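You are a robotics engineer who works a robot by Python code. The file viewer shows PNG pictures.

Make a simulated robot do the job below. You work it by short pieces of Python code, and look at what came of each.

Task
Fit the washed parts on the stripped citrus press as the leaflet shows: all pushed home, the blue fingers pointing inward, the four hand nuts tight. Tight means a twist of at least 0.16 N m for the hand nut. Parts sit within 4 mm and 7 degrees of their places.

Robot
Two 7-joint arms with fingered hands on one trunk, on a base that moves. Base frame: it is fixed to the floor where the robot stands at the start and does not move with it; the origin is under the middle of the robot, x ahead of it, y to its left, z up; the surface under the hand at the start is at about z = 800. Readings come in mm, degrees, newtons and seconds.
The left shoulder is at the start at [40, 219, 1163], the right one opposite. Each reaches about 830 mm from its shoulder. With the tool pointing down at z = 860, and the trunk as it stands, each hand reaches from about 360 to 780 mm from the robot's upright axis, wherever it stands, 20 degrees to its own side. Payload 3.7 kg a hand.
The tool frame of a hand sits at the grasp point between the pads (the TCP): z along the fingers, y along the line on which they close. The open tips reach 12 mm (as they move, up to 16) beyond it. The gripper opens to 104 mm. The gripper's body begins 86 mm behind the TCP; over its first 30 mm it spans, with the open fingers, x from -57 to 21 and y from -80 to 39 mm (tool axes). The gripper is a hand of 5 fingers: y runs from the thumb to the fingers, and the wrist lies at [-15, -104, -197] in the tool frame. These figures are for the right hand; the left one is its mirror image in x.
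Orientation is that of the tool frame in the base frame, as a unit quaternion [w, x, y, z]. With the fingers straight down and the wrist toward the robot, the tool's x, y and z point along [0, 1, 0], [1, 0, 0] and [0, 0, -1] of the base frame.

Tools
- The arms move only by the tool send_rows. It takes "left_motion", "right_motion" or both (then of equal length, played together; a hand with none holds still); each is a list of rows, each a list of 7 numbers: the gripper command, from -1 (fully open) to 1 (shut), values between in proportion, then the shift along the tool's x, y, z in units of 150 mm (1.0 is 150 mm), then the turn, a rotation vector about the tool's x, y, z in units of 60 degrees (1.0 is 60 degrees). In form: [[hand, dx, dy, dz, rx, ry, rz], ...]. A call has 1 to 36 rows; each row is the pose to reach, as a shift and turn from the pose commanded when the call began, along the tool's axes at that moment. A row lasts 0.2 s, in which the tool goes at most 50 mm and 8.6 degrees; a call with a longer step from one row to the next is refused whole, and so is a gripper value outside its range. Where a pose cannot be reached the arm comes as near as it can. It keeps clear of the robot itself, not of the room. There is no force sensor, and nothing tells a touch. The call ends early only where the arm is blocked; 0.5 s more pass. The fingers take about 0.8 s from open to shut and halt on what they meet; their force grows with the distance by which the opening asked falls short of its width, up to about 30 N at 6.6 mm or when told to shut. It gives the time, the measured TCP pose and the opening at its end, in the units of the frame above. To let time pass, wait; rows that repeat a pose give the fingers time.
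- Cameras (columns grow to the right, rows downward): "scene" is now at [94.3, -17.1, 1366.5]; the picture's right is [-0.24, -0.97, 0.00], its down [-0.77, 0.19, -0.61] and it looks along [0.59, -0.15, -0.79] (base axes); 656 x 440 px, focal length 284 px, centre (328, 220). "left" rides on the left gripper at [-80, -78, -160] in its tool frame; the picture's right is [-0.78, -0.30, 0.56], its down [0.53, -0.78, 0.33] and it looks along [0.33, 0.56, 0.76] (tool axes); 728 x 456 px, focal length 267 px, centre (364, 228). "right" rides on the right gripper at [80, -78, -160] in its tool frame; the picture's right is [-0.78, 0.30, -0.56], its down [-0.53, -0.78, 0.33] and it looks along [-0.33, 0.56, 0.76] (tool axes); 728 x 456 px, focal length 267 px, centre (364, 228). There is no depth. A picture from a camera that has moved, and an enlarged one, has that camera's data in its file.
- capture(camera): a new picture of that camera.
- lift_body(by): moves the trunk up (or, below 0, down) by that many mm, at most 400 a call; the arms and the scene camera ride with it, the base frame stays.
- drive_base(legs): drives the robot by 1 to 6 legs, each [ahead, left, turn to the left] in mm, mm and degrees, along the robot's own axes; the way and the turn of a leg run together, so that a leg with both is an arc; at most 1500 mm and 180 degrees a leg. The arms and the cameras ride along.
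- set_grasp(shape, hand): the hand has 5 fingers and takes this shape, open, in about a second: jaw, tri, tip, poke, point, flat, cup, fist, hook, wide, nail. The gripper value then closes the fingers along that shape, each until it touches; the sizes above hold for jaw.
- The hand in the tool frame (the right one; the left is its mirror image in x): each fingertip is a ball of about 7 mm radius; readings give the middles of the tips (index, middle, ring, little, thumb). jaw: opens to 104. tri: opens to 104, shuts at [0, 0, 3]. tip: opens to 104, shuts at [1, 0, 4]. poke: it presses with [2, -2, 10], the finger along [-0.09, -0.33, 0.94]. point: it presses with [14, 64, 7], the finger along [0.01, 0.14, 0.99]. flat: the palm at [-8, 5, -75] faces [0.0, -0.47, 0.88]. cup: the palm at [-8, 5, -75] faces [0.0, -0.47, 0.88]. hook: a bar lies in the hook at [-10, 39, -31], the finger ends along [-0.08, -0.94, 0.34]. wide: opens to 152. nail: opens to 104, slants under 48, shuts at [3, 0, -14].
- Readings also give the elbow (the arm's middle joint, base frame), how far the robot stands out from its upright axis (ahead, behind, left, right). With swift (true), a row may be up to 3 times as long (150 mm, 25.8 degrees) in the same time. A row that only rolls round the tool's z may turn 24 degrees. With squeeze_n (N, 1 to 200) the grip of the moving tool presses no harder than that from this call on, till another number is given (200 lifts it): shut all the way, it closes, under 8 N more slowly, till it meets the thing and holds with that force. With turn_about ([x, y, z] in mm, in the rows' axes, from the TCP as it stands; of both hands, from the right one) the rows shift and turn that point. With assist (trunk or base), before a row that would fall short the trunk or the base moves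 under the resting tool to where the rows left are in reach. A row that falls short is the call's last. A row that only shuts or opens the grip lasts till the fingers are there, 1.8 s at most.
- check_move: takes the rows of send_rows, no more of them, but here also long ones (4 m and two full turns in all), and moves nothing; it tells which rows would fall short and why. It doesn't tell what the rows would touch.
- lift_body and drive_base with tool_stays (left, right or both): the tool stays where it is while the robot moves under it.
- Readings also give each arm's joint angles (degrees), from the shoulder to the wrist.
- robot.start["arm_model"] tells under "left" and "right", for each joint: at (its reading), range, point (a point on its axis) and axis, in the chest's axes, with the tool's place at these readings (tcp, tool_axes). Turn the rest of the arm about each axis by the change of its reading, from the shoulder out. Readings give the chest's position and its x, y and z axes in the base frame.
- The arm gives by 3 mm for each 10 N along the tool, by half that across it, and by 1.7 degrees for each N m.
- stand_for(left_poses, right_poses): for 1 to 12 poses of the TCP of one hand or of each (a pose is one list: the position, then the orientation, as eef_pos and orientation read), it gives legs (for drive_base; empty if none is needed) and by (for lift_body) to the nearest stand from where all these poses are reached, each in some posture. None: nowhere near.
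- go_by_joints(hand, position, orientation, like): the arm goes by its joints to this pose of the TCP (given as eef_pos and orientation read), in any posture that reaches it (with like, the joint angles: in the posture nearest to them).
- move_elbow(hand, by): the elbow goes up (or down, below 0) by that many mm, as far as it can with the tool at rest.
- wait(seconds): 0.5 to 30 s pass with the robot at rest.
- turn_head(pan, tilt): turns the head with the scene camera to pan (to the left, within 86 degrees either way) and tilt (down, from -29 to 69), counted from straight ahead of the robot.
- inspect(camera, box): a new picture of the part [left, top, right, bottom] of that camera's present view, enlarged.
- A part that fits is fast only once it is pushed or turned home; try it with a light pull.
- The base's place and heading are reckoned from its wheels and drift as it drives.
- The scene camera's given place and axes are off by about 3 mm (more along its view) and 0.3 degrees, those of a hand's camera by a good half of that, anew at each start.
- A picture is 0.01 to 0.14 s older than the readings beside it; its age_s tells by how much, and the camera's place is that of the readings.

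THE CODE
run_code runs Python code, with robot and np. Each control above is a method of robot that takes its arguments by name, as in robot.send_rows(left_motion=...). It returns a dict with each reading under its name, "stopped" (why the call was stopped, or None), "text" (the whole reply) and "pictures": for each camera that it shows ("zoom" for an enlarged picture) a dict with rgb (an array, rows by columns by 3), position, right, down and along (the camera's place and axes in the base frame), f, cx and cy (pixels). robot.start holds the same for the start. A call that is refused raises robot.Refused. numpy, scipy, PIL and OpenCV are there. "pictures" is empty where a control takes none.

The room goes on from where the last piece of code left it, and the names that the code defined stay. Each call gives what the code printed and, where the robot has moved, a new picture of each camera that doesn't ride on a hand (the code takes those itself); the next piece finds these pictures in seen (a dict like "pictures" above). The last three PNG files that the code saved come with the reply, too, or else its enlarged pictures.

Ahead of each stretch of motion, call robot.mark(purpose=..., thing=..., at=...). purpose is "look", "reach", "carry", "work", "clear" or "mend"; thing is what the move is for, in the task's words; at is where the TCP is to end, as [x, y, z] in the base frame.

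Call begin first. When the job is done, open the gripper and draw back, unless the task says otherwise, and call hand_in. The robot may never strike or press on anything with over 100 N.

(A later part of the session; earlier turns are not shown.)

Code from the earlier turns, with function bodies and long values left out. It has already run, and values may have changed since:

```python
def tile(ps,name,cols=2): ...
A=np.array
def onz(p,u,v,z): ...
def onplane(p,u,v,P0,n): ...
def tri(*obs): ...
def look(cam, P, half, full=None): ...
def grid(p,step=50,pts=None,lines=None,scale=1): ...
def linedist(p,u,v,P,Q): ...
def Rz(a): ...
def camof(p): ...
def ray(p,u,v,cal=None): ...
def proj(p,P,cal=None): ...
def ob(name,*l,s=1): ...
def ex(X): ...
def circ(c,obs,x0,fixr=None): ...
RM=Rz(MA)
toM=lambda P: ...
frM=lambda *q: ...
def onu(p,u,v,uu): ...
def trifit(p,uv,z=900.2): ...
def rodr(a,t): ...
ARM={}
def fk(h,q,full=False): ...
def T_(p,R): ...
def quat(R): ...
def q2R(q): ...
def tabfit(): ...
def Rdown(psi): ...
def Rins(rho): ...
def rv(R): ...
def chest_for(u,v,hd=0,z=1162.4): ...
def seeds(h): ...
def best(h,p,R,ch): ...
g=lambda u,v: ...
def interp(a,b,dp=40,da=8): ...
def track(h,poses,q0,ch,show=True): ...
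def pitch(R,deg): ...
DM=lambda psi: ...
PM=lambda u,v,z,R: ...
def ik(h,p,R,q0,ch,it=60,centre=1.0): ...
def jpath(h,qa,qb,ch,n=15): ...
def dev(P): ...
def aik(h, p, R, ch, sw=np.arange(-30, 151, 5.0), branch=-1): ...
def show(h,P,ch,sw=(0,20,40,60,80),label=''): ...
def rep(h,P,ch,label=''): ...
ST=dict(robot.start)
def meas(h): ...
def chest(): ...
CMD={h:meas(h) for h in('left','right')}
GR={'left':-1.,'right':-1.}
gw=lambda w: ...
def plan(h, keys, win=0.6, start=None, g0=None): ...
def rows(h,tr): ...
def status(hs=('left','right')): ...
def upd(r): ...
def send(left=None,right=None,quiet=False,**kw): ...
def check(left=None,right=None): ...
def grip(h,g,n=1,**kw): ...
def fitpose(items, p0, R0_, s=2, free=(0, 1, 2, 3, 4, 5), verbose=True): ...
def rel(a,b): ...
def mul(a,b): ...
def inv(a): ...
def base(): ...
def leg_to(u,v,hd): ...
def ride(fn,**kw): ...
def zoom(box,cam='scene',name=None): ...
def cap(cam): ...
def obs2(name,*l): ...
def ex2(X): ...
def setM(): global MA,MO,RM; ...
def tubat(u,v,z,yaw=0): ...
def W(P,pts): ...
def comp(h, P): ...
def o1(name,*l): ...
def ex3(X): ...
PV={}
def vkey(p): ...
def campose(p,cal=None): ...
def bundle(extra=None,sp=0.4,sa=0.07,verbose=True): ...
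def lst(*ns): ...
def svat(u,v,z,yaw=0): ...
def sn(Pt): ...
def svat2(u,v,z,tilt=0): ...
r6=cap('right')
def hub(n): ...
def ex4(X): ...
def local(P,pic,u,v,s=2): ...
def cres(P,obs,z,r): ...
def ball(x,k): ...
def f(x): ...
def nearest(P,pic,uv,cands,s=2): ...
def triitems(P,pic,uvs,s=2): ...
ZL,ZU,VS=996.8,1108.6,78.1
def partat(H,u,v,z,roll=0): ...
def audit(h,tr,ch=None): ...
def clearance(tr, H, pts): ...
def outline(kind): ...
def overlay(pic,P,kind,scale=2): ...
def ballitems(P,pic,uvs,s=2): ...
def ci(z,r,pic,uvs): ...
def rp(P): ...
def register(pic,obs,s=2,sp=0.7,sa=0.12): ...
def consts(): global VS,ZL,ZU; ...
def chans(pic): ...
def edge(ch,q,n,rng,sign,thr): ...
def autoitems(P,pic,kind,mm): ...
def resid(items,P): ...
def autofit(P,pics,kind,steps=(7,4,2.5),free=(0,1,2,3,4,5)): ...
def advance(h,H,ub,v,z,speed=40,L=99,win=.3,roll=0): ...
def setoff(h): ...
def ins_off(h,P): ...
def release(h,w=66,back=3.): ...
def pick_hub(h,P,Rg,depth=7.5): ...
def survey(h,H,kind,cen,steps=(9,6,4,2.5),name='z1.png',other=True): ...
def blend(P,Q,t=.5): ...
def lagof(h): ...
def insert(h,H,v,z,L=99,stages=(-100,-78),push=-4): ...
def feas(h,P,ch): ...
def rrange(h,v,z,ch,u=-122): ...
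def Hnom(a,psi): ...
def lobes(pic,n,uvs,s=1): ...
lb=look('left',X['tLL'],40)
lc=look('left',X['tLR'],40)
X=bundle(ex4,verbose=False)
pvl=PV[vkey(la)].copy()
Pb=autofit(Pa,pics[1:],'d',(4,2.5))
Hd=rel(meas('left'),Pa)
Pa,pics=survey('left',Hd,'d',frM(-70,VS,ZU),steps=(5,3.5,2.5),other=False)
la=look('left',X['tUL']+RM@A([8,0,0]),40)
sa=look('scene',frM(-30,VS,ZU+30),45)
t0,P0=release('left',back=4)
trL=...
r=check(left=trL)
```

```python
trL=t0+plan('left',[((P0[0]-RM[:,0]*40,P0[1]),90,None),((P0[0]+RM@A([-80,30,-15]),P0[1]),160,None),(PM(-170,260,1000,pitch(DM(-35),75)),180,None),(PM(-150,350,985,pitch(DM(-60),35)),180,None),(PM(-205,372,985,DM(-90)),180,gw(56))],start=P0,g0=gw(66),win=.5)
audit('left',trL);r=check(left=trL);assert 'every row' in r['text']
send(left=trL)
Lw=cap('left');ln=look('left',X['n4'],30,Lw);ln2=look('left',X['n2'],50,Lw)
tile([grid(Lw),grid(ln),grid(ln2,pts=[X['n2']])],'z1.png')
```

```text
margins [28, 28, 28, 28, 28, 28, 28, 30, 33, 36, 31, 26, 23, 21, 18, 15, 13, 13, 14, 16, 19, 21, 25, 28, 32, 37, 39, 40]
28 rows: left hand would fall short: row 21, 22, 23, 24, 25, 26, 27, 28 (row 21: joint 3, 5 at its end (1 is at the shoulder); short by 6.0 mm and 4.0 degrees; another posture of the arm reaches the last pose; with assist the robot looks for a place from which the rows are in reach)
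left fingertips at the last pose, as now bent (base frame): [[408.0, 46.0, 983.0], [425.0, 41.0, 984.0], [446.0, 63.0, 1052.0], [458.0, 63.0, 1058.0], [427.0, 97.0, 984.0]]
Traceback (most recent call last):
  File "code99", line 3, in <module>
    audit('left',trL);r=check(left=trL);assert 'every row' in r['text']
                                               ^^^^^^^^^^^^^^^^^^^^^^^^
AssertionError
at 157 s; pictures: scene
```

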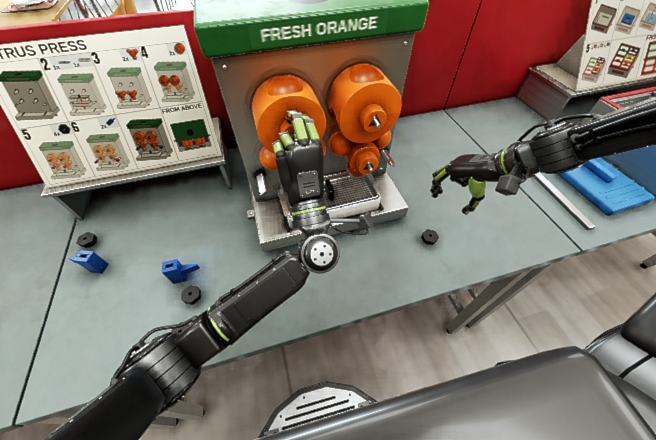

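```python
pre=[((P0[0]-RM[:,0]*40,P0[1]),90,None),((P0[0]+RM@A([-80,30,-15]),P0[1]),160,None)]
cands={
'a':[(PM(-200,380,1045,pitch(DM(-15),88)),180,None),(PM(-190,480,1020,pitch(DM(-35),45)),180,None),(PM(-205,400,985,DM(-30)),180,gw(56))],
'b':[(PM(-180,330,1020,pitch(DM(-50),88)),180,None),(PM(-170,400,1000,pitch(DM(-70),45)),180,None),(PM(-205,372,985,DM(-90)),180,gw(56))],
'c':[(PM(-180,330,1020,pitch(DM(-30),88)),180,None),(PM(-170,450,1000,pitch(DM(-50),45)),180,None),(PM(-205,372,985,DM(-90)),180,gw(56))],
'd':[(PM(-180,300,1020,pitch(DM(-15),88)),180,None),(PM(-120,450,1000,pitch(DM(-25),50)),180,None),(PM(0,610,950,DM(-23)),180,gw(56))],
'e':[(PM(-180,260,1000,pitch(DM(-70),90)),180,None),(PM(-170,330,980,pitch(DM(-90),50)),180,None),(PM(-205,372,985,DM(-90)),180,gw(56))],
}
TR={}
for k,v in cands.items():
    TR[k]=t0+plan('left',pre+v,start=P0,g0=gw(66),win=.5);print(k);audit('left',TR[k]);kw={'left_motion':rows('left',[TR[k][i] for i in np.round(np.linspace(0,len(TR[k])-1,min(36,len(TR[k])))).astype(int)])};print(robot.check_move(**kw)['text'].split('\n')[0])
```

```text
a
margins [28, 28, 28, 28, 28, 28, 28, 30, 32, 37, 32, 28, 25, 22, 21, 20, 20, 18, 15, 13, 11, 11, 11, 11, 10, 10, 11, 12, 15, 17, 18]
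every row is in reach
b
margins [28, 28, 28, 28, 28, 28, 28, 30, 33, 36, 31, 27, 23, 22, 21, 20, 17, 15, 13, 13, 13, 15, 17, 20, 23, 27, 31, 36, 39, 40]
left hand would fall short: row 22, 23, 24, 25, 26, 27, 28, 29, 30 (row 22: joint 5 at its end (1 is at the shoulder); short by 7.0 mm and 6.0 degrees; another posture of the arm reaches the last pose; with assist the robot looks for a place from which the rows are in reach)
c
margins [28, 28, 28, 28, 28, 28, 28, 30, 32, 37, 33, 29, 27, 25, 25, 24, 22, 18, 16, 15, 15, 16, 17, 19, 20, 23, 26, 29, 33, 37, 39, 40]
every row is in reach
d
margins [28, 28, 28, 28, 28, 28, 28, 30, 33, 37, 34, 31, 29, 28, 27, 24, 21, 19, 19, 21, 26, 32, 40, 50, 63, 64, 51, 45]
left hand would fall short: row 24, 25, 26, 27, 28 (row 24: joint 3, 5 at its end (1 is at the shoulder); short by 30.0 mm and 8.0 degrees; another posture of the arm reaches the last pose; with assist the robot looks for a place from which the rows are in reach)
e
margins [28, 28, 28, 28, 28, 28, 28, 30, 32, 37, 34, 31, 28, 26, 24, 22, 21, 19, 16, 13, 12, 12, 13, 14, 17, 19, 23, 27, 31, 36, 39, 40]
left hand would fall short: row 25, 26, 27, 28, 29, 30, 31, 32 (row 25: joint 3, 5 at its end (1 is at the shoulder); short by 10.0 mm and 8.0 degrees; another posture of the arm reaches the last pose; with assist the robot looks for a place from which the rows are in reach)
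at 157 s; pictures: scene
```

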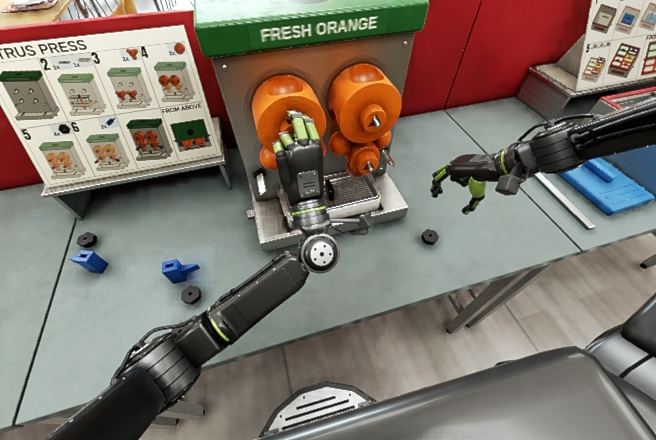

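```python
import inspect as _i
print(check(left=TR['c']))
robot.mark(purpose='clear',thing='drum',at=list(frM(-205,372,985)))
r=send(left=TR['c'])
print(r['text'][:1500] if isinstance(r,dict) else r)
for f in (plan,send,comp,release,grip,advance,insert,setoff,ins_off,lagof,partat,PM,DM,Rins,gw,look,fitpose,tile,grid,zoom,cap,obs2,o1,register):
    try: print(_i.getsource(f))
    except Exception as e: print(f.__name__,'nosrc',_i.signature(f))
```

```text
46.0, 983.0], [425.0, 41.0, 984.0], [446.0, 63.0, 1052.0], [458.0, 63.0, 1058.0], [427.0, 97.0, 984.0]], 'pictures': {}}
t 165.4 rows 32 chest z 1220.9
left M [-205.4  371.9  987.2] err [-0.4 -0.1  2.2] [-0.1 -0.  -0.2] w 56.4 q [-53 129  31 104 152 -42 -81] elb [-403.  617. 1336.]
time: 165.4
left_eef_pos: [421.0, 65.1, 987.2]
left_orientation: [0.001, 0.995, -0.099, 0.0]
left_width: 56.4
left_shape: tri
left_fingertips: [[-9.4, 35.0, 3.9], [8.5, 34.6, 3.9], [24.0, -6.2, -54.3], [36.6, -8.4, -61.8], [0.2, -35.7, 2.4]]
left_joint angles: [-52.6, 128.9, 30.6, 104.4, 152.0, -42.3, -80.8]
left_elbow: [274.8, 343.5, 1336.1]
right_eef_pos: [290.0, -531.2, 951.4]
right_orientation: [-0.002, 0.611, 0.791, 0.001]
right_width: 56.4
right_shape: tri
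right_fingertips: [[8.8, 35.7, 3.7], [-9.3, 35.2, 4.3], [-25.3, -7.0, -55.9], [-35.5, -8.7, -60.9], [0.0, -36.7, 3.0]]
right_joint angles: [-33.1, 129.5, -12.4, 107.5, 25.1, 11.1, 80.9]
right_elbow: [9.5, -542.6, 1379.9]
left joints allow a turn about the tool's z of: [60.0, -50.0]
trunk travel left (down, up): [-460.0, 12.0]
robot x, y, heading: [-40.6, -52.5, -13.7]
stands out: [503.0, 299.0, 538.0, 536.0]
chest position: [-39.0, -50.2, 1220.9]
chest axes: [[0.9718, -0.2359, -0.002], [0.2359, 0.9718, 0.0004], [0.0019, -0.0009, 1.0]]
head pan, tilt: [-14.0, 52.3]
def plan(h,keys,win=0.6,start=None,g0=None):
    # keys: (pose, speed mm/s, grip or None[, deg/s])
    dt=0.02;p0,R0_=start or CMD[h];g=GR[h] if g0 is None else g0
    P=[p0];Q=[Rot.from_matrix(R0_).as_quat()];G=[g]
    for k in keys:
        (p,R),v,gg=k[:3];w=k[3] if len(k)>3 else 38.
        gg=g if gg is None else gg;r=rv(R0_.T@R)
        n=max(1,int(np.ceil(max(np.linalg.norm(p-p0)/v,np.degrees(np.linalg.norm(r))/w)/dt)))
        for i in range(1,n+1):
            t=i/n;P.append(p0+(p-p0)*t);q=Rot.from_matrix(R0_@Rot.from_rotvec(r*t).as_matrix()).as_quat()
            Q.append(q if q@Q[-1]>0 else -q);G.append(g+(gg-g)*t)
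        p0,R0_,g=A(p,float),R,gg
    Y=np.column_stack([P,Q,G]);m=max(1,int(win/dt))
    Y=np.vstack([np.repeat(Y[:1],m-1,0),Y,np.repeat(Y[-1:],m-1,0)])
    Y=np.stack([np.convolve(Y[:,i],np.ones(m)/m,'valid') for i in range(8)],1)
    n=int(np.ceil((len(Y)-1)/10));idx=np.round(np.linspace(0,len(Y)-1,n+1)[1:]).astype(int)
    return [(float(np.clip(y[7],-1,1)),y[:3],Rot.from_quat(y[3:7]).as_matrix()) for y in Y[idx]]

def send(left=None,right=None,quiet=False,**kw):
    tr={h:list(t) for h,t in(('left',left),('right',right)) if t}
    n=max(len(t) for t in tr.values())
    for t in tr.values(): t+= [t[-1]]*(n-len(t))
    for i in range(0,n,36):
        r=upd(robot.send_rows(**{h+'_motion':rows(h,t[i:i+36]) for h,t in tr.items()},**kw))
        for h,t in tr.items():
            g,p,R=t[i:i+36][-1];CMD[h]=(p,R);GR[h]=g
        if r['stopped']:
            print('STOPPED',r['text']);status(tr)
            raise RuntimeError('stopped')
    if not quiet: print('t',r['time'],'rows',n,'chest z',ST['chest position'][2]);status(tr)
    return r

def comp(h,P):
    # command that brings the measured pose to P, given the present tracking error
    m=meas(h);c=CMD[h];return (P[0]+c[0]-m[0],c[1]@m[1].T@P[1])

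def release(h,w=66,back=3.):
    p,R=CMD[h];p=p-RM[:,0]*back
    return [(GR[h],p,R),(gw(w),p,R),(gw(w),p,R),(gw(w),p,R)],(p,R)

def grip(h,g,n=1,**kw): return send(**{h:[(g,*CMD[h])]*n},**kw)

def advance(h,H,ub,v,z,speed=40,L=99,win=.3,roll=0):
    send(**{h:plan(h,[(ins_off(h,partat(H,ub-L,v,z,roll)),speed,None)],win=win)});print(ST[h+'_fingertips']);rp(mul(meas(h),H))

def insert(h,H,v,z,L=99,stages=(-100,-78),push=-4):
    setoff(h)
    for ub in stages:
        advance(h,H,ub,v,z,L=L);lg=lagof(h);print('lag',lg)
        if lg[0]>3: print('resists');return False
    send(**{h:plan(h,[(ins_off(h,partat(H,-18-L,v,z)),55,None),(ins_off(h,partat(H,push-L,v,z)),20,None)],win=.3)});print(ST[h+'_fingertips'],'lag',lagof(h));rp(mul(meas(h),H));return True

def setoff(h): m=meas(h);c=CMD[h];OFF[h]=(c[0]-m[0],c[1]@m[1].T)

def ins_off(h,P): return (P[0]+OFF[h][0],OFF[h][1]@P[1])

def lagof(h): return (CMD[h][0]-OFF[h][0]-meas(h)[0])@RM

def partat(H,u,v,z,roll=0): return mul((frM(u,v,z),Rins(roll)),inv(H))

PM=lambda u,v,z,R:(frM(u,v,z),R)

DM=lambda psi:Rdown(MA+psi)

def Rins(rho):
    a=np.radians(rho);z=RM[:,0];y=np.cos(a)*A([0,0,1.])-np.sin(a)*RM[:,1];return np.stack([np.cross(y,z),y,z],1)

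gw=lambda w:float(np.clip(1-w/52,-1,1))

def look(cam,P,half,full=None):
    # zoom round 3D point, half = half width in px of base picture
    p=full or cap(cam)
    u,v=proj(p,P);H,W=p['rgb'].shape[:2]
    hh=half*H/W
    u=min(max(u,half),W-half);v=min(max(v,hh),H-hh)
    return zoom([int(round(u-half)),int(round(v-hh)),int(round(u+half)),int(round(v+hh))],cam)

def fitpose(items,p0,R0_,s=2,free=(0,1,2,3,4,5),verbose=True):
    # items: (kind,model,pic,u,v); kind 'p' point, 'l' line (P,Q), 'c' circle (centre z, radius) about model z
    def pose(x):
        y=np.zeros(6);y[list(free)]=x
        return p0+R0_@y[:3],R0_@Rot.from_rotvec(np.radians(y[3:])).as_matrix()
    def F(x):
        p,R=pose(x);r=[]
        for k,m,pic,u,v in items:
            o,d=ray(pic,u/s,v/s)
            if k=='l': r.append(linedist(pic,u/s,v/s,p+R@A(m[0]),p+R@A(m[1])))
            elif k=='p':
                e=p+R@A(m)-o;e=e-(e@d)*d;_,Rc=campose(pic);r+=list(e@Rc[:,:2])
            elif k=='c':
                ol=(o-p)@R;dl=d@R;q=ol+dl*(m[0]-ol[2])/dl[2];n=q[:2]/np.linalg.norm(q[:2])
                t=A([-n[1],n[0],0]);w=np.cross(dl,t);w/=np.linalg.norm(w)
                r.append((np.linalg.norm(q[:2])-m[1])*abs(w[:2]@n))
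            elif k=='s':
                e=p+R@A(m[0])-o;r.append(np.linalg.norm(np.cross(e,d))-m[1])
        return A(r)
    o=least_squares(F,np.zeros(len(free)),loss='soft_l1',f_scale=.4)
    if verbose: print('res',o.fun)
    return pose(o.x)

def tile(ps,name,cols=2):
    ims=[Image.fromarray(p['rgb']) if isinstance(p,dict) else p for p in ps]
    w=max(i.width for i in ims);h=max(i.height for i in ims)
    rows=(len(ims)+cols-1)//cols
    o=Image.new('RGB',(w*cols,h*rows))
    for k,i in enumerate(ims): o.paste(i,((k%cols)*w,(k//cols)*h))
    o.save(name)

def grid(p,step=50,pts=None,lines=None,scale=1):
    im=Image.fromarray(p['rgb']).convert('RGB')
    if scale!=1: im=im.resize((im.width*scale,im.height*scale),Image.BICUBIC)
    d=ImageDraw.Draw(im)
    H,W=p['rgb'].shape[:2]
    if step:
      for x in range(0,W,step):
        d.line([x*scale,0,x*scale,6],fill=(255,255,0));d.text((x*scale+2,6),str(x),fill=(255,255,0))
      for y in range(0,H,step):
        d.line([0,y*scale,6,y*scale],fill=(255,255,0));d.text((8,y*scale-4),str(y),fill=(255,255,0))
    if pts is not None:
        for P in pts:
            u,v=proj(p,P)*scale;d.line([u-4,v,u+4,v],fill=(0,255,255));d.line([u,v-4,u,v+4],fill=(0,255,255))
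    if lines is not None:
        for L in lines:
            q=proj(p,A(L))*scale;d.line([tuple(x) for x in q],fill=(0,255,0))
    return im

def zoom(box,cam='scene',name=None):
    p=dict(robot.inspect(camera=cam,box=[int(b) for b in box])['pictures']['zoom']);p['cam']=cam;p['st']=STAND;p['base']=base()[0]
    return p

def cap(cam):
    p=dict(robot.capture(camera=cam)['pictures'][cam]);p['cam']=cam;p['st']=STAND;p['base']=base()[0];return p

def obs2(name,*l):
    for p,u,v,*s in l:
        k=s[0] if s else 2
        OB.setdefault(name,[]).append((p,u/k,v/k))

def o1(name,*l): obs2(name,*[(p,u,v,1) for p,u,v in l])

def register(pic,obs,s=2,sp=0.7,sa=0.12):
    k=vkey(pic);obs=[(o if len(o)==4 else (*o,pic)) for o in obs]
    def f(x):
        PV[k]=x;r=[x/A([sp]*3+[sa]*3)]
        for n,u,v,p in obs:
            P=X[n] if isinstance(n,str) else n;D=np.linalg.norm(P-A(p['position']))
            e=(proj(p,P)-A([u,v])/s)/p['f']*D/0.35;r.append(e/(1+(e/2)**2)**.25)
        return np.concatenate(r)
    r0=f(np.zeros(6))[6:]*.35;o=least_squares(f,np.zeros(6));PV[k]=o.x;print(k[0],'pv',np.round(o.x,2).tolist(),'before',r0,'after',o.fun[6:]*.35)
at 165 s; pictures: scene
```

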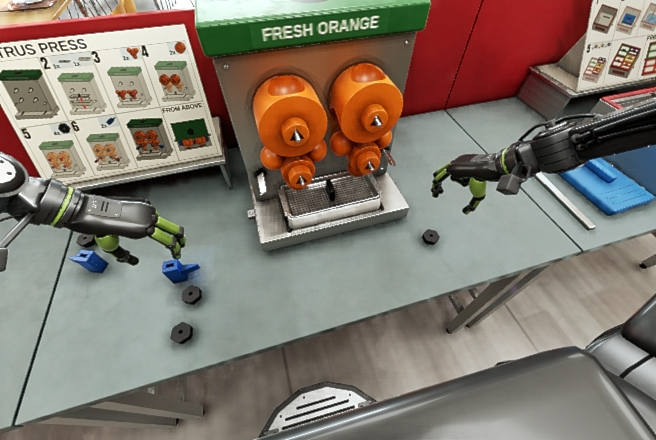

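```python
S=cap('scene')
za=zoom([245,60,415,200]);zb=zoom([20,110,130,190]);L=cap('left');Rr=cap('right')
tile([za,zb],'z1.png');tile([grid(L,pts=[X['n1'],X['n2'],X['n3']]),grid(Rr,pts=[X['n4']])],'z2.png')
print({k:np.round(toM(X[k]),1) for k in ('n1','n2','n3','n4','tLL','tLR','tUL','tUR')})
```

```text
{'n1': array([-288.1,  391.7,  820.8]), 'n2': array([-207.3,  371.6,  820.8]), 'n3': array([ 27.5, 631.5, 820.8]), 'n4': array([-221.1, -225.1,  820.9]), 'tLL': array([-123. ,   78. ,  998.7]), 'tLR': array([-123. ,  -78.1,  998.7]), 'tUL': array([-123. ,   78. , 1110.8]), 'tUR': array([-123. ,  -78. , 1110.8])}
at 165 s; pictures: z1.png, z2.png
```

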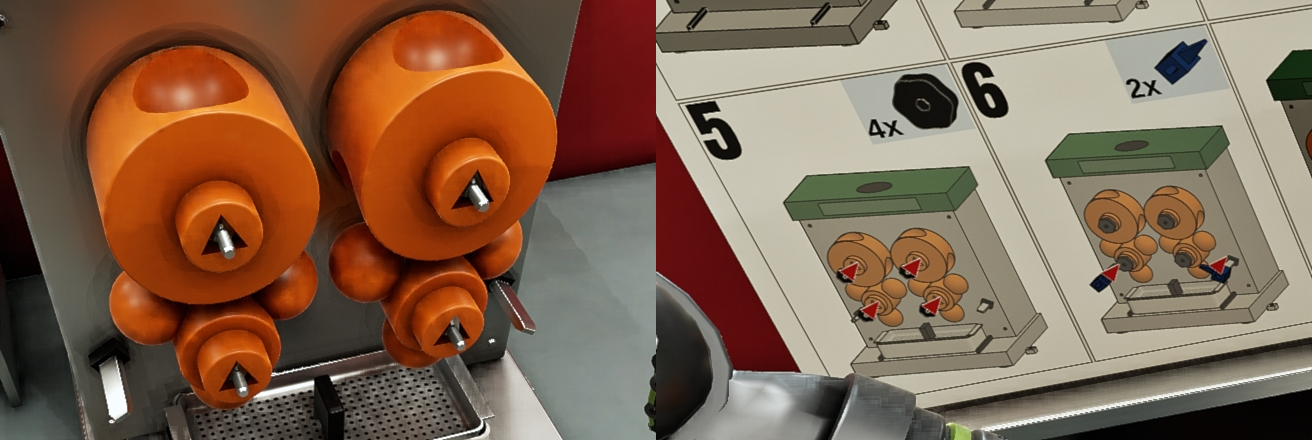

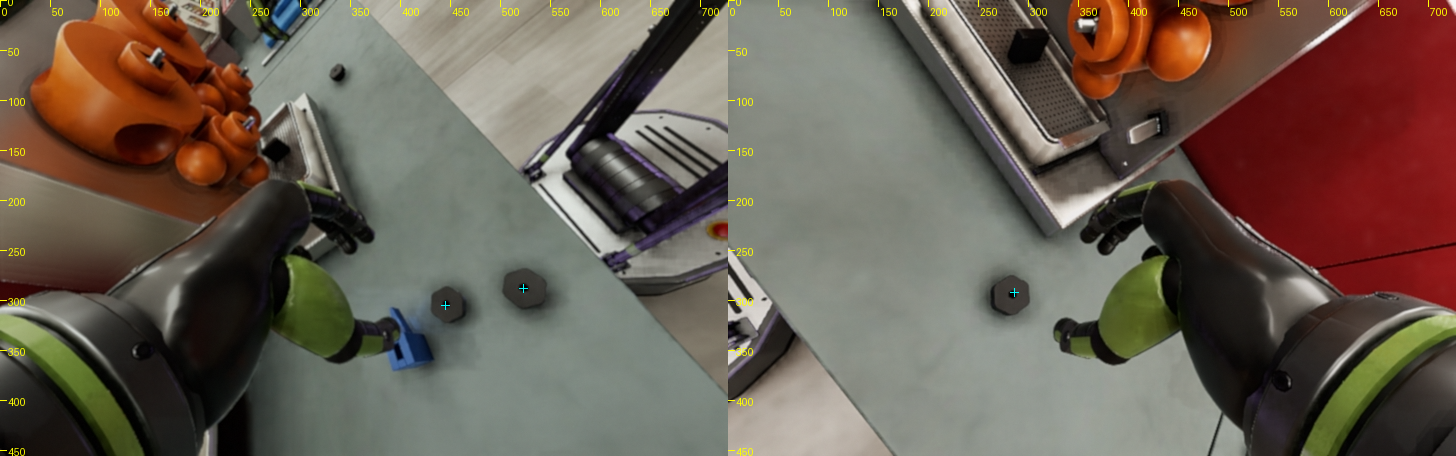

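```python
n4r=look('right',X['n4'],55);n2l=look('left',X['n2'],55);n4s=look('scene',X['n4'],28);n2s=look('scene',X['n2'],28)
tile([grid(n4r,pts=[X['n4']]),grid(n2l,pts=[X['n2']]),grid(n4s,pts=[X['n4']]),grid(n2s,pts=[X['n2']])],'z1.png')
for p,n in((n4r,'n4'),(n2l,'n2'),(n4s,'n4'),(n2s,'n2')): print(p['rgb'].shape,proj(p,X[n]),np.linalg.norm(X[n]-A(p['position']))/p['f'])
```

```text
(456, 728, 3) [364. 225.] 0.17415808063772908
(456, 728, 3) [363.5 228. ] 0.19405575022815402
(440, 656, 3) [326.5 222.4] 0.23680359876518164
(440, 656, 3) [328.3 220.8] 0.21826926880180922
at 165 s; pictures: z1.png
```

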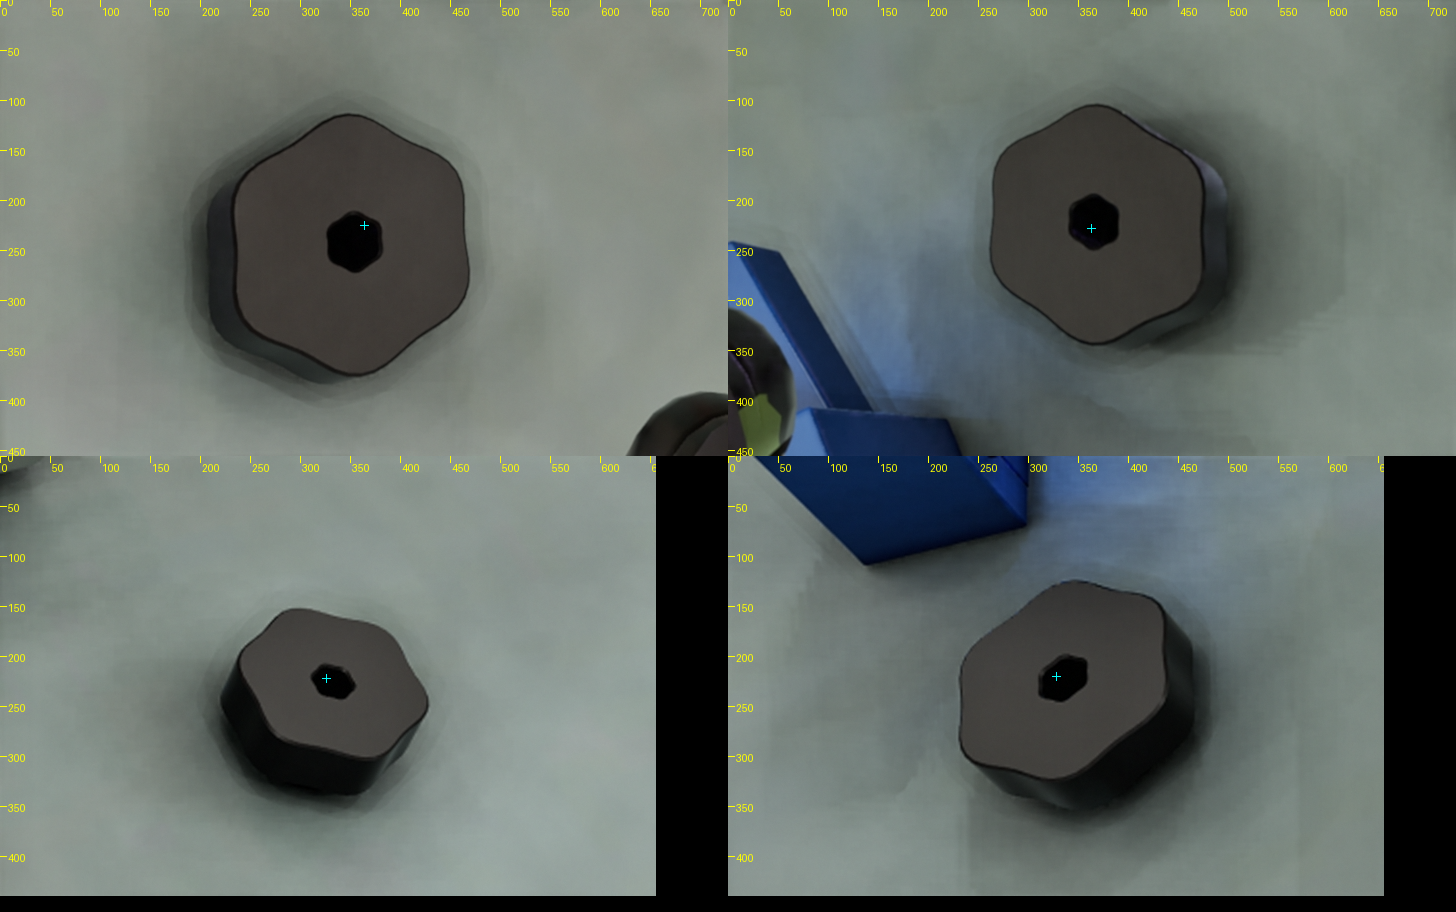

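```python
for p,uv in((n4r,(355,242)),(n4s,(333,226)),(n2l,(366,222)),(n2s,(335,222))): print(toM(onz(p,*uv,820.8)))
lobes(n4r,'n4',[(350,114),(458,167),(466,292),(355,375),(243,323),(240,188)])
lobes(n2l,'n2',[(368,104),(469,167),(471,290),(367,344),(268,281),(270,161)])
ch=chest()
for h,v in(('right',-VS),('left',VS)):
    for z in(ZL,ZU):
        s=1 if h=='left' else -1
        print(h,z,[(s*r,round(feas(h,(frM(-128,v,z),Rins(s*r)),ch))) for r in range(-105,256,15)])
for psi in (-150,-90,-30,30,90): print(psi,feas('left',(frM(-207,372,817),DM(psi)),ch))
for psi in (-94.2,-34.2,25.8,85.8): print(psi,feas('right',(frM(-221,-225,817),DM(psi)),ch))
print(ARM['left']['rng'],ARM['right']['rng'])
```

```text
[-223.9 -226.4  820.8]
[-222.4 -226.   820.8]
[-208.2  370.9  820.8]
[-207.9  370.4  820.8]
n4 lobe angle -3.1 [18.3 18.8 20.6 23.3 23.7 20.7]
n2 lobe angle 2.2 [22.  21.6 20.6 19.5 20.3 20.8]
right 998.7276483681469 [(105, 17), (90, 17), (75, 15), (60, 16), (45, 19), (30, 24), (15, 30), (0, 37), (-15, 43), (-30, 44), (-45, 42), (-60, 39), (-75, 35), (-90, 31), (-105, 27), (-120, 24), (-135, 21), (-150, 18), (-165, 16), (-180, 16), (-195, 17), (-210, 18), (-225, 18), (-240, 15), (-255, 17)]
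right 1110.75292627778 [(105, 17), (90, 19), (75, 21), (60, 23), (45, 25), (30, 26), (15, 27), (0, 27), (-15, 27), (-30, 27), (-45, 26), (-60, 24), (-75, 22), (-90, 20), (-105, 18), (-120, 16), (-135, 14), (-150, 13), (-165, 11), (-180, 11), (-195, 11), (-210, 12), (-225, 13), (-240, 15), (-255, 17)]
left 998.7276483681469 [(-105, 1), (-90, -2), (-75, 4), (-60, 6), (-45, 9), (-30, 15), (-15, 19), (0, 25), (15, 30), (30, 35), (45, 39), (60, 42), (75, 40), (90, 36), (105, 34), (120, 33), (135, 34), (150, 33), (165, 27), (180, 21), (195, 15), (210, 10), (225, 4), (240, 3), (255, 1)]
left 1110.75292627778 [(-105, -1), (-90, 0), (-75, 4), (-60, 7), (-45, 11), (-30, 17), (-15, 22), (0, 28), (15, 33), (30, 38), (45, 35), (60, 30), (75, 27), (90, 25), (105, 25), (120, 26), (135, 28), (150, 32), (165, 27), (180, 21), (195, 16), (210, 10), (225, 3), (240, -4), (255, -1)]
-150 33.551697598006626
-90 52.49600997752803
-30 29.777613892126723
30 27.04747186261376
90 6.666373336461987
-94.2 21.836272932725194
-34.2 32.72818547031409
25.8 45.781276040301194
85.8 44.82687928434282
[[ -66.  170.]
 [ -23.  147.]
 [-147.  147.]
 [   2.  144.]
 [-164.  164.]
 [-115.  115.]
 [-172.  172.]] [[ -66.  170.]
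 [ -23.  147.]
 [-147.  147.]
 [   2.  144.]
 [-164.  164.]
 [-115.  115.]
 [-172.  172.]]
at 165 s; pictures: none, as the robot has not moved
```

```python
PN={'right':(frM(-223.4,-226.2,817),DM(26.5)),'left':(frM(-208.1,370.7,817),DM(-88.5))}
up=lambda P,d:(P[0]+A([0,0,d]),P[1])
tr={h:plan(h,[(up(PN[h],19),170,gw(54))],win=.5) for h in PN}
c=check(**tr)
robot.mark(purpose='reach',thing='hand nut',at=list(PN['right'][0]))
r=send(**tr)
L=look('left',X['n2'],110);Rr=look('right',X['n4'],110)
tile([grid(L,pts=[PN['left'][0]+[0,0,3.8]]),grid(Rr,pts=[PN['right'][0]+[0,0,3.8]])],'z1.png')
```

```text
7 rows: left hand would fall short: row 5, 6, 7 (row 5: joint 1, 5 at its end (1 is at the shoulder); short by 23.0 mm and 0.0 degrees; another posture of the arm reaches the last pose; with assist the robot looks for a place from which the rows are in reach)
left fingertips at the last pose, as now bent (base frame): [[403.0, 31.0, 834.0], [421.0, 28.0, 834.0], [443.0, 67.0, 893.0], [455.0, 67.0, 900.0], [424.0, 99.0, 835.0]]
right fingertips at the last pose, as now bent (base frame): [[318.0, -502.0, 832.0], [322.0, -519.0, 832.0], [286.0, -546.0, 892.0], [287.0, -557.0, 898.0], [251.0, -529.0, 833.0]]
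t 167.3 rows 7 chest z 1220.8
left M [-207.7  370.8  886.3] err [ 0.4  0.1 50.3] [ 0.5 -0.2 -0.4] w 54.7 q [-66 134  26 101 163 -30 -97] elb [-362.  597. 1296.]
right M [-223.1 -229.4  842.6] err [ 0.3 -3.2  6.6] [ 0.1 -0.1 -0.1] w 54.2 q [-60 116  10 101  21   2  72] elb [-481. -338. 1273.]
at 167 s; pictures: scene, z1.png
```

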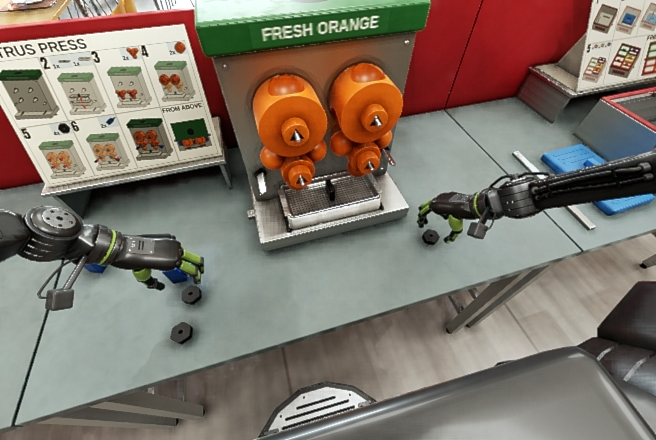

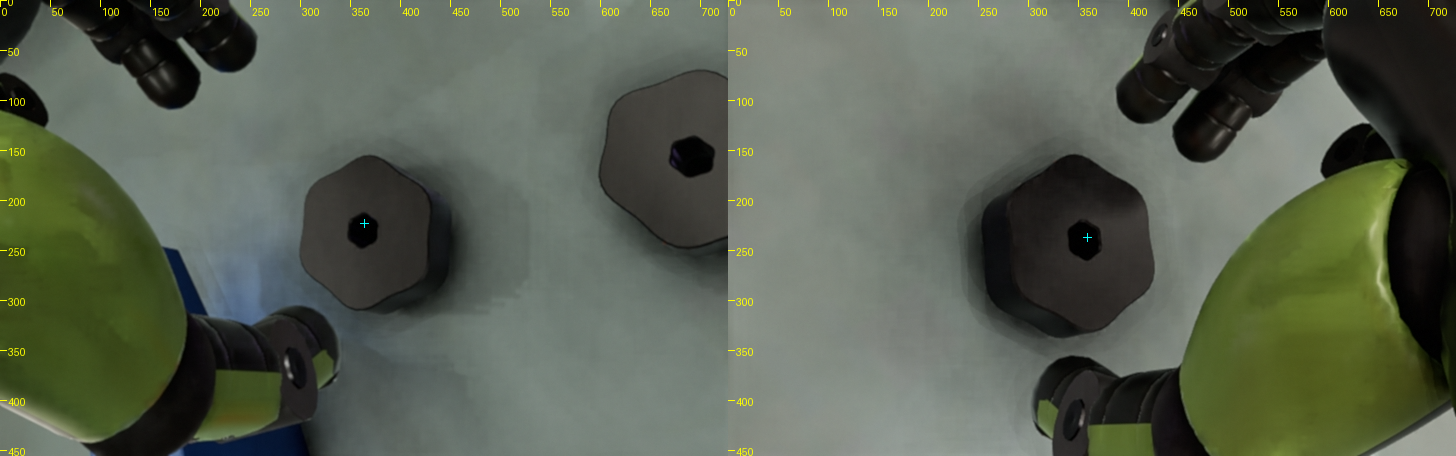

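```python
print(r['text'][:600])
c=robot.check_move(left_motion=[[0,0,0,0,0,0,0]],right_motion=[[0,0,0,0,0,0,0]]);print(c['text'])
for h in('left','right'):
    p,R=meas(h);print(h,np.round(W((p,R),A(ST[h+'_fingertips'])),1).tolist())
ch=chest()
for h in ('left','right'):
  for br in (-1,1):
    print(h,br)
    for t,q,m,e in aik(h,*PN[h],ch,np.arange(0,151,15.),branch=br): print(t,q.round(),round(m),e.round())
print(tr['right'][-3:],tr['left'][-3:])
```

```text
time: 167.3
left_eef_pos: [418.5, 64.5, 886.3]
left_orientation: [-0.004, 0.996, -0.088, 0.002]
left_width: 54.7
left_shape: tri
left_fingertips: [[-9.4, 35.0, 3.9], [9.0, 34.2, 3.7], [24.0, -6.2, -54.3], [36.6, -8.4, -61.8], [0.4, -35.1, 3.1]]
left_joint angles: [-66.2, 134.4, 26.5, 100.9, 162.6, -29.5, -96.6]
left_elbow: [310.9, 316.3, 1296.5]
left hand out of reach, approached as far as the arm can: row 5 (row 5: joint 1, 5 at its end (1 is at the shoulder); short by 23.0 mm and 0.0 degrees)
right_eef_pos: [287.0, -521.3, 842.6]
right_orientation: [0.0, 0.607, 0.794, 0.001]
right_width: 54.
every row is in reach
left fingertips at the last pose, as now bent (base frame): [[403.0, 32.0, 883.0], [421.0, 29.0, 883.0], [443.0, 67.0, 942.0], [455.0, 67.0, 949.0], [424.0, 99.0, 884.0]]
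right fingertips at the last pose, as now bent (base frame): [[318.0, -503.0, 839.0], [322.0, -520.0, 839.0], [286.0, -547.0, 899.0], [287.0, -558.0, 905.0], [253.0, -530.0, 840.0]]
left [[403.1, 31.7, 882.1], [421.4, 29.3, 882.3], [443.0, 66.0, 940.7], [455.7, 65.9, 948.3], [425.1, 99.0, 883.5]]
right [[319.1, -503.4, 839.0], [322.4, -521.1, 838.1], [286.8, -547.6, 898.5], [287.8, -557.9, 903.4], [253.2, -530.1, 839.3]]
left -1
0.0 [  18.    6.   13.   93.   42. -112.  -84.] 3 [-471.  421.  928.]
15.0 [  16.   17.    2.   93.   55. -104.  -76.] 11 [-479.  474.  936.]
30.0 [ 17.  27.  -9.  93.  65. -94. -71.] 21 [-479.  524.  956.]
45.0 [ 20.  37. -21.  93.  75. -84. -67.] 31 [-473.  567.  987.]
60.0 [ 27.  46. -36.  93.  85. -73. -65.] 42 [-460.  602. 1026.]
75.0 [ 38.  54. -56.  93.  95. -61. -65.] 51 [-442.  625. 1071.]
90.0 [ 56.  57. -81.  93. 106. -50. -68.] 51 [-419.  635. 1118.]
105.0 [  75.   57. -108.   93.  121.  -40.  -74.] 39 [-393.  632. 1165.]
120.0 [  90.   51. -132.   93.  141.  -32.  -86.] 15 [-366.  615. 1209.]
135.0 [ 100.   43. -150.   93.  169.  -27. -107.] -5 [-340.  585. 1245.]
150.0 [ 105.   34. -164.   93. -159.  -28. -132.] -17 [-316.  545. 1273.]
left 1
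0.0 [  18.    6.   13.   93. -138.  112.   96.] 3 [-471.  421.  928.]
15.0 [  16.   17.    2.   93. -125.  104.  104.] 11 [-479.  474.  936.]
30.0 [  17.   27.   -9.   93. -115.   94.  109.] 21 [-479.  524.  956.]
45.0 [  20.   37.  -21.   93. -105.   84.  113.] 31 [-473.  567.  987.]
60.0 [ 27.  46. -36.  93. -95.  73. 115.] 42 [-460.  602. 1026.]
75.0 [ 38.  54. -56.  93. -85.  61. 115.] 51 [-442.  625. 1071.]
90.0 [ 56.  57. -81.  93. -74.  50. 112.] 51 [-419.  635. 1118.]
105.0 [  75.   57. -108.   93.  -59.   40.  106.] 39 [-393.  632. 1165.]
120.0 [  90.   51. -132.   93.  -39.   32.   94.] 15 [-366.  615. 1209.]
135.0 [ 100.   43. -150.   93.  -11.   27.   73.] -3 [-340.  585. 1245.]
150.0 [ 105.   34. -164.   93.   21.   28.   48.] -17 [-316.  545. 1273.]
right -1
0.0 [ 10.  12.  32.  98.  37. -92. -53.] 23 [-540. -130.  920.]
15.0 [  4.  21.  23.  98.  46. -84. -45.] 31 [-570. -177.  931.]
30.0 [  1.  32.  14.  98.  54. -75. -37.] 40 [-591. -224.  954.]
45.0 [ -2.  43.   6.  98.  61. -65. -30.] 46 [-602. -268.  988.]
60.0 [ -2.  53.  -5.  98.  67. -55. -24.] 46 [-602. -306. 1030.]
75.0 [  2.  64. -19.  98.  73. -44. -19.] 46 [-592. -336. 1078.]
90.0 [ 18.  74. -44.  98.  79. -32. -14.] 46 [-572. -354. 1127.]
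105.0 [ 60.  78. -95.  98.  85. -21. -10.] 46 [-544. -361. 1176.]
120.0 [  98.   72. -142.   98.   93.   -9.   -9.] 5 [-508. -355. 1220.]
135.0 [ 111.   62. -164.   98. -108.   -3. -159.] -17 [-469. -337. 1256.]
150.0 [ 114.   52. -177.   98.  -88.  -15. -170.] -30 [-427. -309. 1282.]
right 1
0.0 [  10.   12.   32.   98. -143.   92.  127.] 21 [-540. -130.  920.]
15.0 [   4.   21.   23.   98. -134.   84.  135.] 30 [-570. -177.  931.]
30.0 [   1.   32.   14.   98. -126.   75.  143.] 29 [-591. -224.  954.]
45.0 [  -2.   43.    6.   98. -119.   65.  150.] 22 [-602. -268.  988.]
60.0 [  -2.   53.   -5.   98. -113.   55.  156.] 16 [-602. -306. 1030.]
75.0 [   2.   64.  -19.   98. -107.   44.  161.] 11 [-592. -336. 1078.]
90.0 [  18.   74.  -44.   98. -101.   32.  166.] 6 [-572. -354. 1127.]
105.0 [ 60.  78. -95.  98. -95.  21. 170.] 2 [-544. -361. 1176.]
120.0 [  98.   72. -142.   98.  -87.    9.  171.] 1 [-508. -355. 1220.]
135.0 [ 111.   62. -164.   98.   72.    3.   21.] -17 [-469. -337. 1256.]
150.0 [ 114.   52. -177.   98.   92.   15.   10.] -30 [-427. -309. 1282.]
[(-0.04705882352941183, array([ 288.4, -520.6,  861.5]), array([[-0.3,  1. , -0. ],
       [ 1. ,  0.3,  0. ],
       [ 0. , -0. , -1. ]])), (-0.04095022624434398, array([ 287.7, -518.9,  843.4]), array([[-0.3,  1. , -0. ],
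       [ 1. ,  0.3,  0. ],
       [ 0. , -0. , -1. ]])), (-0.038461538461538554, array([ 287.3, -518.2,  836. ]), array([[-0.3,  1. ,  0. ],
       [ 1. ,  0.3,  0. ],
       [ 0. ,  0. , -1. ]]))] [(-0.045104895104895175, array([418.7,  64.6, 861.7]), array([[ 1. , -0.2,  0. ],
       [-0.2, -1. , -0. ],
       [ 0. ,  0. , -1. ]])), (-0.04038461538461547, array([418.3,  64.5, 843.5]), array([[ 1. , -0.2,  0. ],
       [-0.2, -1. , -0. ],
       [ 0. ,  0. , -1. ]])), (-0.038461538461538554, array([418.1,  64.4, 836. ]), array([[ 1. , -0.2,  0. ],
       [-0.2, -1. ,  0. ],
       [ 0. , -0. , -1. ]]))]
at 167 s; pictures: scene
```

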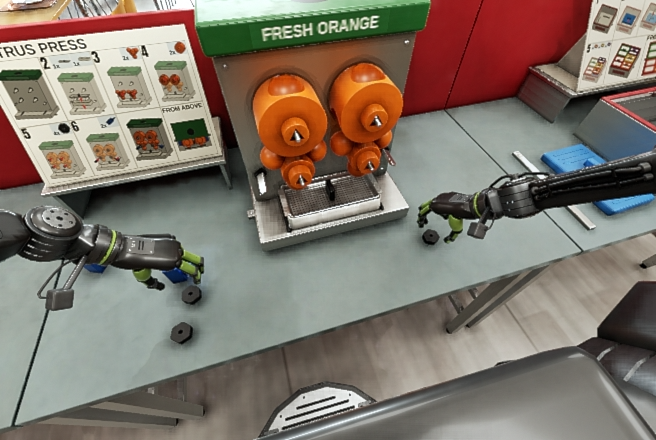

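```python
ch=chest()
for dz in (0,-69):
  c2=(ch[0]+A([0,0,dz]),ch[1])
  for h,v in(('right',-VS),('left',VS)):
    for z in(ZL,ZU):
        s=1 if h=='left' else -1
        print(dz,h,round(z),[(s*r,round(feas(h,(frM(-128,v,z),Rins(s*r)),c2))) for r in range(-105,256,30)])
```

```text
0 right 999 [(105, 17), (75, 15), (45, 19), (15, 30), (-15, 44), (-45, 42), (-75, 35), (-105, 27), (-135, 20), (-165, 16), (-195, 17), (-225, 18), (-255, 17)]
0 right 1111 [(105, 17), (75, 21), (45, 25), (15, 27), (-15, 27), (-45, 26), (-75, 22), (-105, 18), (-135, 14), (-165, 11), (-195, 11), (-225, 13), (-255, 17)]
0 left 999 [(-105, 0), (-75, 4), (-45, 9), (-15, 19), (15, 30), (45, 39), (75, 40), (105, 34), (135, 34), (165, 27), (195, 15), (225, 4), (255, 0)]
0 left 1111 [(-105, -1), (-75, 5), (-45, 11), (-15, 22), (15, 33), (45, 34), (75, 27), (105, 24), (135, 28), (165, 27), (195, 16), (225, 3), (255, -1)]
-69 right 999 [(105, 20), (75, 26), (45, 31), (15, 33), (-15, 34), (-45, 31), (-75, 26), (-105, 21), (-135, 15), (-165, 12), (-195, 12), (-225, 15), (-255, 20)]
-69 right 1111 [(105, 13), (75, 15), (45, 17), (15, 19), (-15, 19), (-45, 19), (-75, 18), (-105, 16), (-135, 14), (-165, 13), (-195, 12), (-225, 12), (-255, 13)]
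-69 left 999 [(-105, -2), (-75, 5), (-45, 11), (-15, 22), (15, 33), (45, 40), (75, 31), (105, 27), (135, 29), (165, 26), (195, 15), (225, 5), (255, -2)]
-69 left 1111 [(-105, -4), (-75, 2), (-45, 12), (-15, 23), (15, 33), (45, 28), (75, 23), (105, 23), (135, 29), (165, 27), (195, 16), (225, 0), (255, -4)]
at 167 s; pictures: none, as the robot has not moved
```

```python
print(toM(onz(L,362,230,820.8)),toM(onz(Rr,356,239,820.8)))
robot.mark(purpose='reach',thing='hand nut',at=list(PN['left'][0]))
r=ride(robot.lift_body,by=-66,tool_stays='right')
GR['left']=gw(54);GR['right']=gw(54)
L=look('left',X['n2'],110);Rr=look('right',X['n4'],110)
tile([grid(L,pts=[PN['left'][0]+[0,0,3.8]]),grid(Rr,pts=[PN['right'][0]+[0,0,3.8]])],'z1.png')
c=robot.check_move(left_motion=[[0,0,0,0,0,0,0]],right_motion=[[0,0,0,0,0,0,0]]);print(c['text'])
for h in('left','right'):
    p,R=meas(h);print(h,np.round(W((p,R),A(ST[h+'_fingertips'])),1).tolist())
```

```text
[-206.8  372.1  820.8] [-224.3 -225.9  820.8]
None t 168.9 base [-635.4  167.     0. ] -2.516143188225964 chest z 1158.7
left M [-208.2  370.6  822.3] err [0. 0. 0.] [0. 0. 0.] w 54.6 q [-67 135  26 100 163 -29 -98] elb [-358.  596. 1232.]
right M [-223.  -228.8  843.1] err [0. 0. 0.] [0. 0. 0.] w 54.2 q [-42 123  -5 107  22   6  78] elb [-485. -323. 1276.]
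every row is in reach
left fingertips at the last pose, as now bent (base frame): [[403.0, 32.0, 817.0], [420.0, 30.0, 817.0], [442.0, 67.0, 876.0], [454.0, 67.0, 883.0], [424.0, 99.0, 818.0]]
right fingertips at the last pose, as now bent (base frame): [[318.0, -503.0, 839.0], [322.0, -520.0, 839.0], [286.0, -546.0, 899.0], [287.0, -558.0, 905.0], [253.0, -530.0, 840.0]]
left [[402.6, 31.6, 818.1], [420.9, 29.2, 818.4], [442.5, 66.0, 876.7], [455.2, 65.9, 884.3], [424.6, 98.9, 819.4]]
right [[319.3, -502.9, 839.5], [322.6, -520.6, 838.6], [287.0, -547.1, 899.0], [288.0, -557.4, 903.9], [253.4, -529.6, 839.8]]
at 169 s; pictures: scene, z1.png
```

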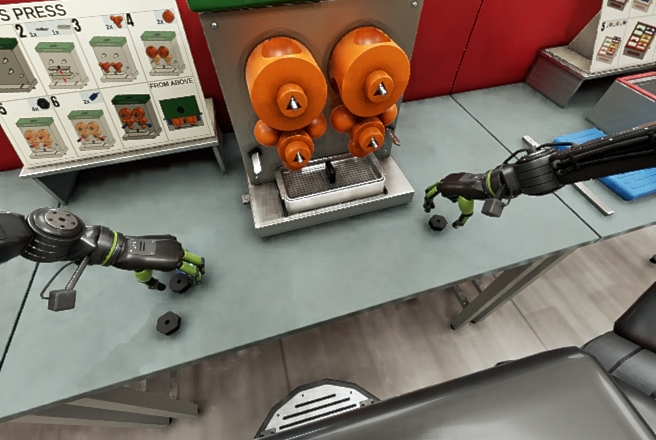

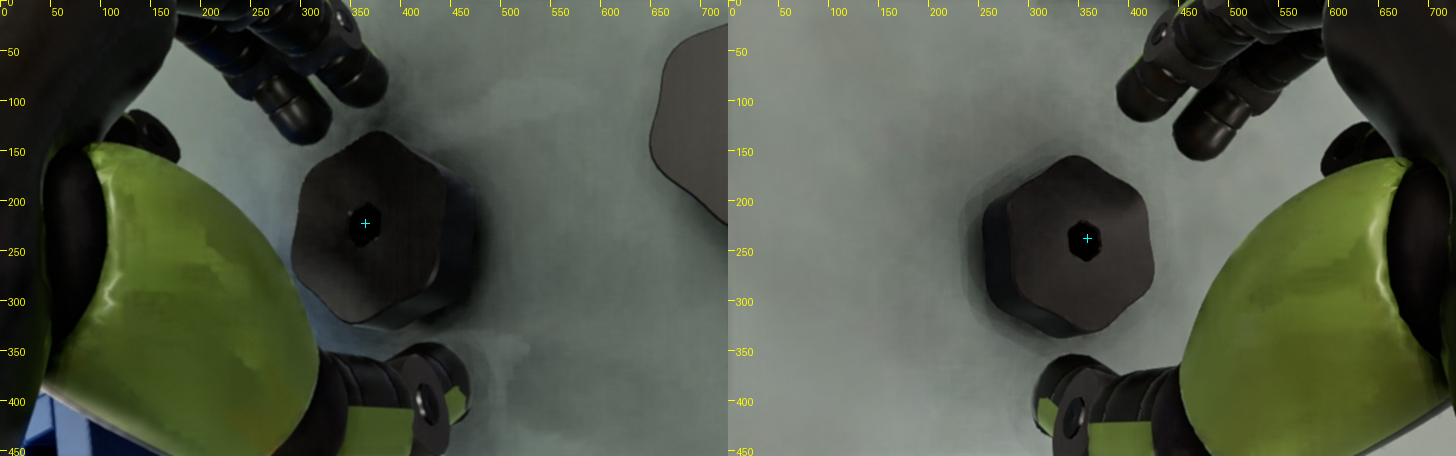

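```python
def ok(**tr):
    c=check(**tr);return 'every row is in reach' in c['text']
PN['right']=(frM(-223.9,-226.1,817),DM(26.5))
tl=plan('left',[((CMD['left'][0]-[0,0,4.5],CMD['left'][1]),20,gw(50))],win=.2)
trr=plan('right',[(PN['right'],70,gw(50))],win=.3)
print(ok(left=tl),ok(right=trr))
```

```text
3 rows: every row is in reach
left fingertips at the last pose, as now bent (base frame): [[403.0, 32.0, 812.0], [420.0, 30.0, 812.0], [442.0, 67.0, 872.0], [454.0, 67.0, 879.0], [424.0, 99.0, 814.0]]
4 rows: every row is in reach
right fingertips at the last pose, as now bent (base frame): [[317.0, -500.0, 813.0], [321.0, -517.0, 813.0], [286.0, -544.0, 873.0], [287.0, -555.0, 879.0], [252.0, -527.0, 814.0]]
True True
at 169 s; pictures: scene
```

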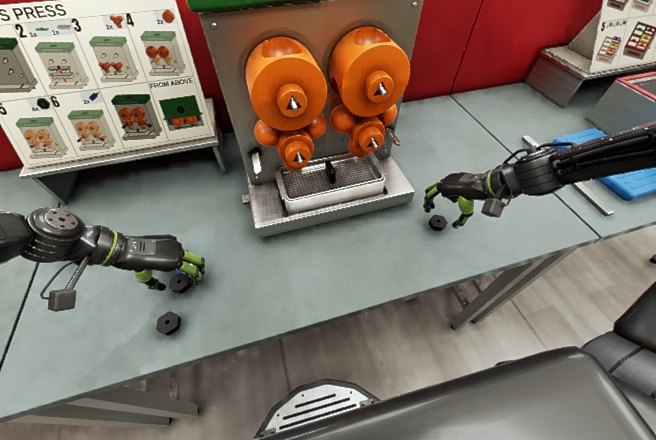

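```python
robot.mark(purpose='reach',thing='hand nut',at=list(PN['right'][0]))
r=send(left=tl,right=trr);print([l for l in r['text'].split('\n') if 'reach' in l])
if abs(toM(meas('left')[0])[2]-817)<3 and abs(toM(meas('right')[0])[2]-817)<3:
    r=send(left=[(1.,*CMD['left'])],right=[(1.,*CMD['right'])],squeeze_n=15)
    print(ST['left_fingertips'],ST['right_fingertips'])
L=look('left',X['n2'],70);Rr=look('right',X['n4'],70)
tile([grid(L,pts=[PN['left'][0]+[0,0,3.8]]),grid(Rr,pts=[PN['right'][0]+[0,0,3.8]])],'z1.png')
```

```text
t 170.0 rows 4 chest z 1158.7
left M [-209.9  370.5  819.9] err [-1.7 -0.1  2.1] [0.1 0.  0. ] w 48.9 q [-67 134  26 101 163 -29 -98] elb [-361.  596. 1231.]
right M [-223.1 -227.1  820.8] err [ 0.8 -1.   3.8] [ 0.1 -0.1 -0.1] w 50.0 q [-48 120   0 106  21   4  76] elb [-487. -329. 1252.]
['left hand out of reach, approached as far as the arm can: row 3 (row 3: joint 1, 5 at its end (1 is at the shoulder); short by 3.0 mm and 0.0 degrees)']
at 170 s; pictures: scene, z1.png
```

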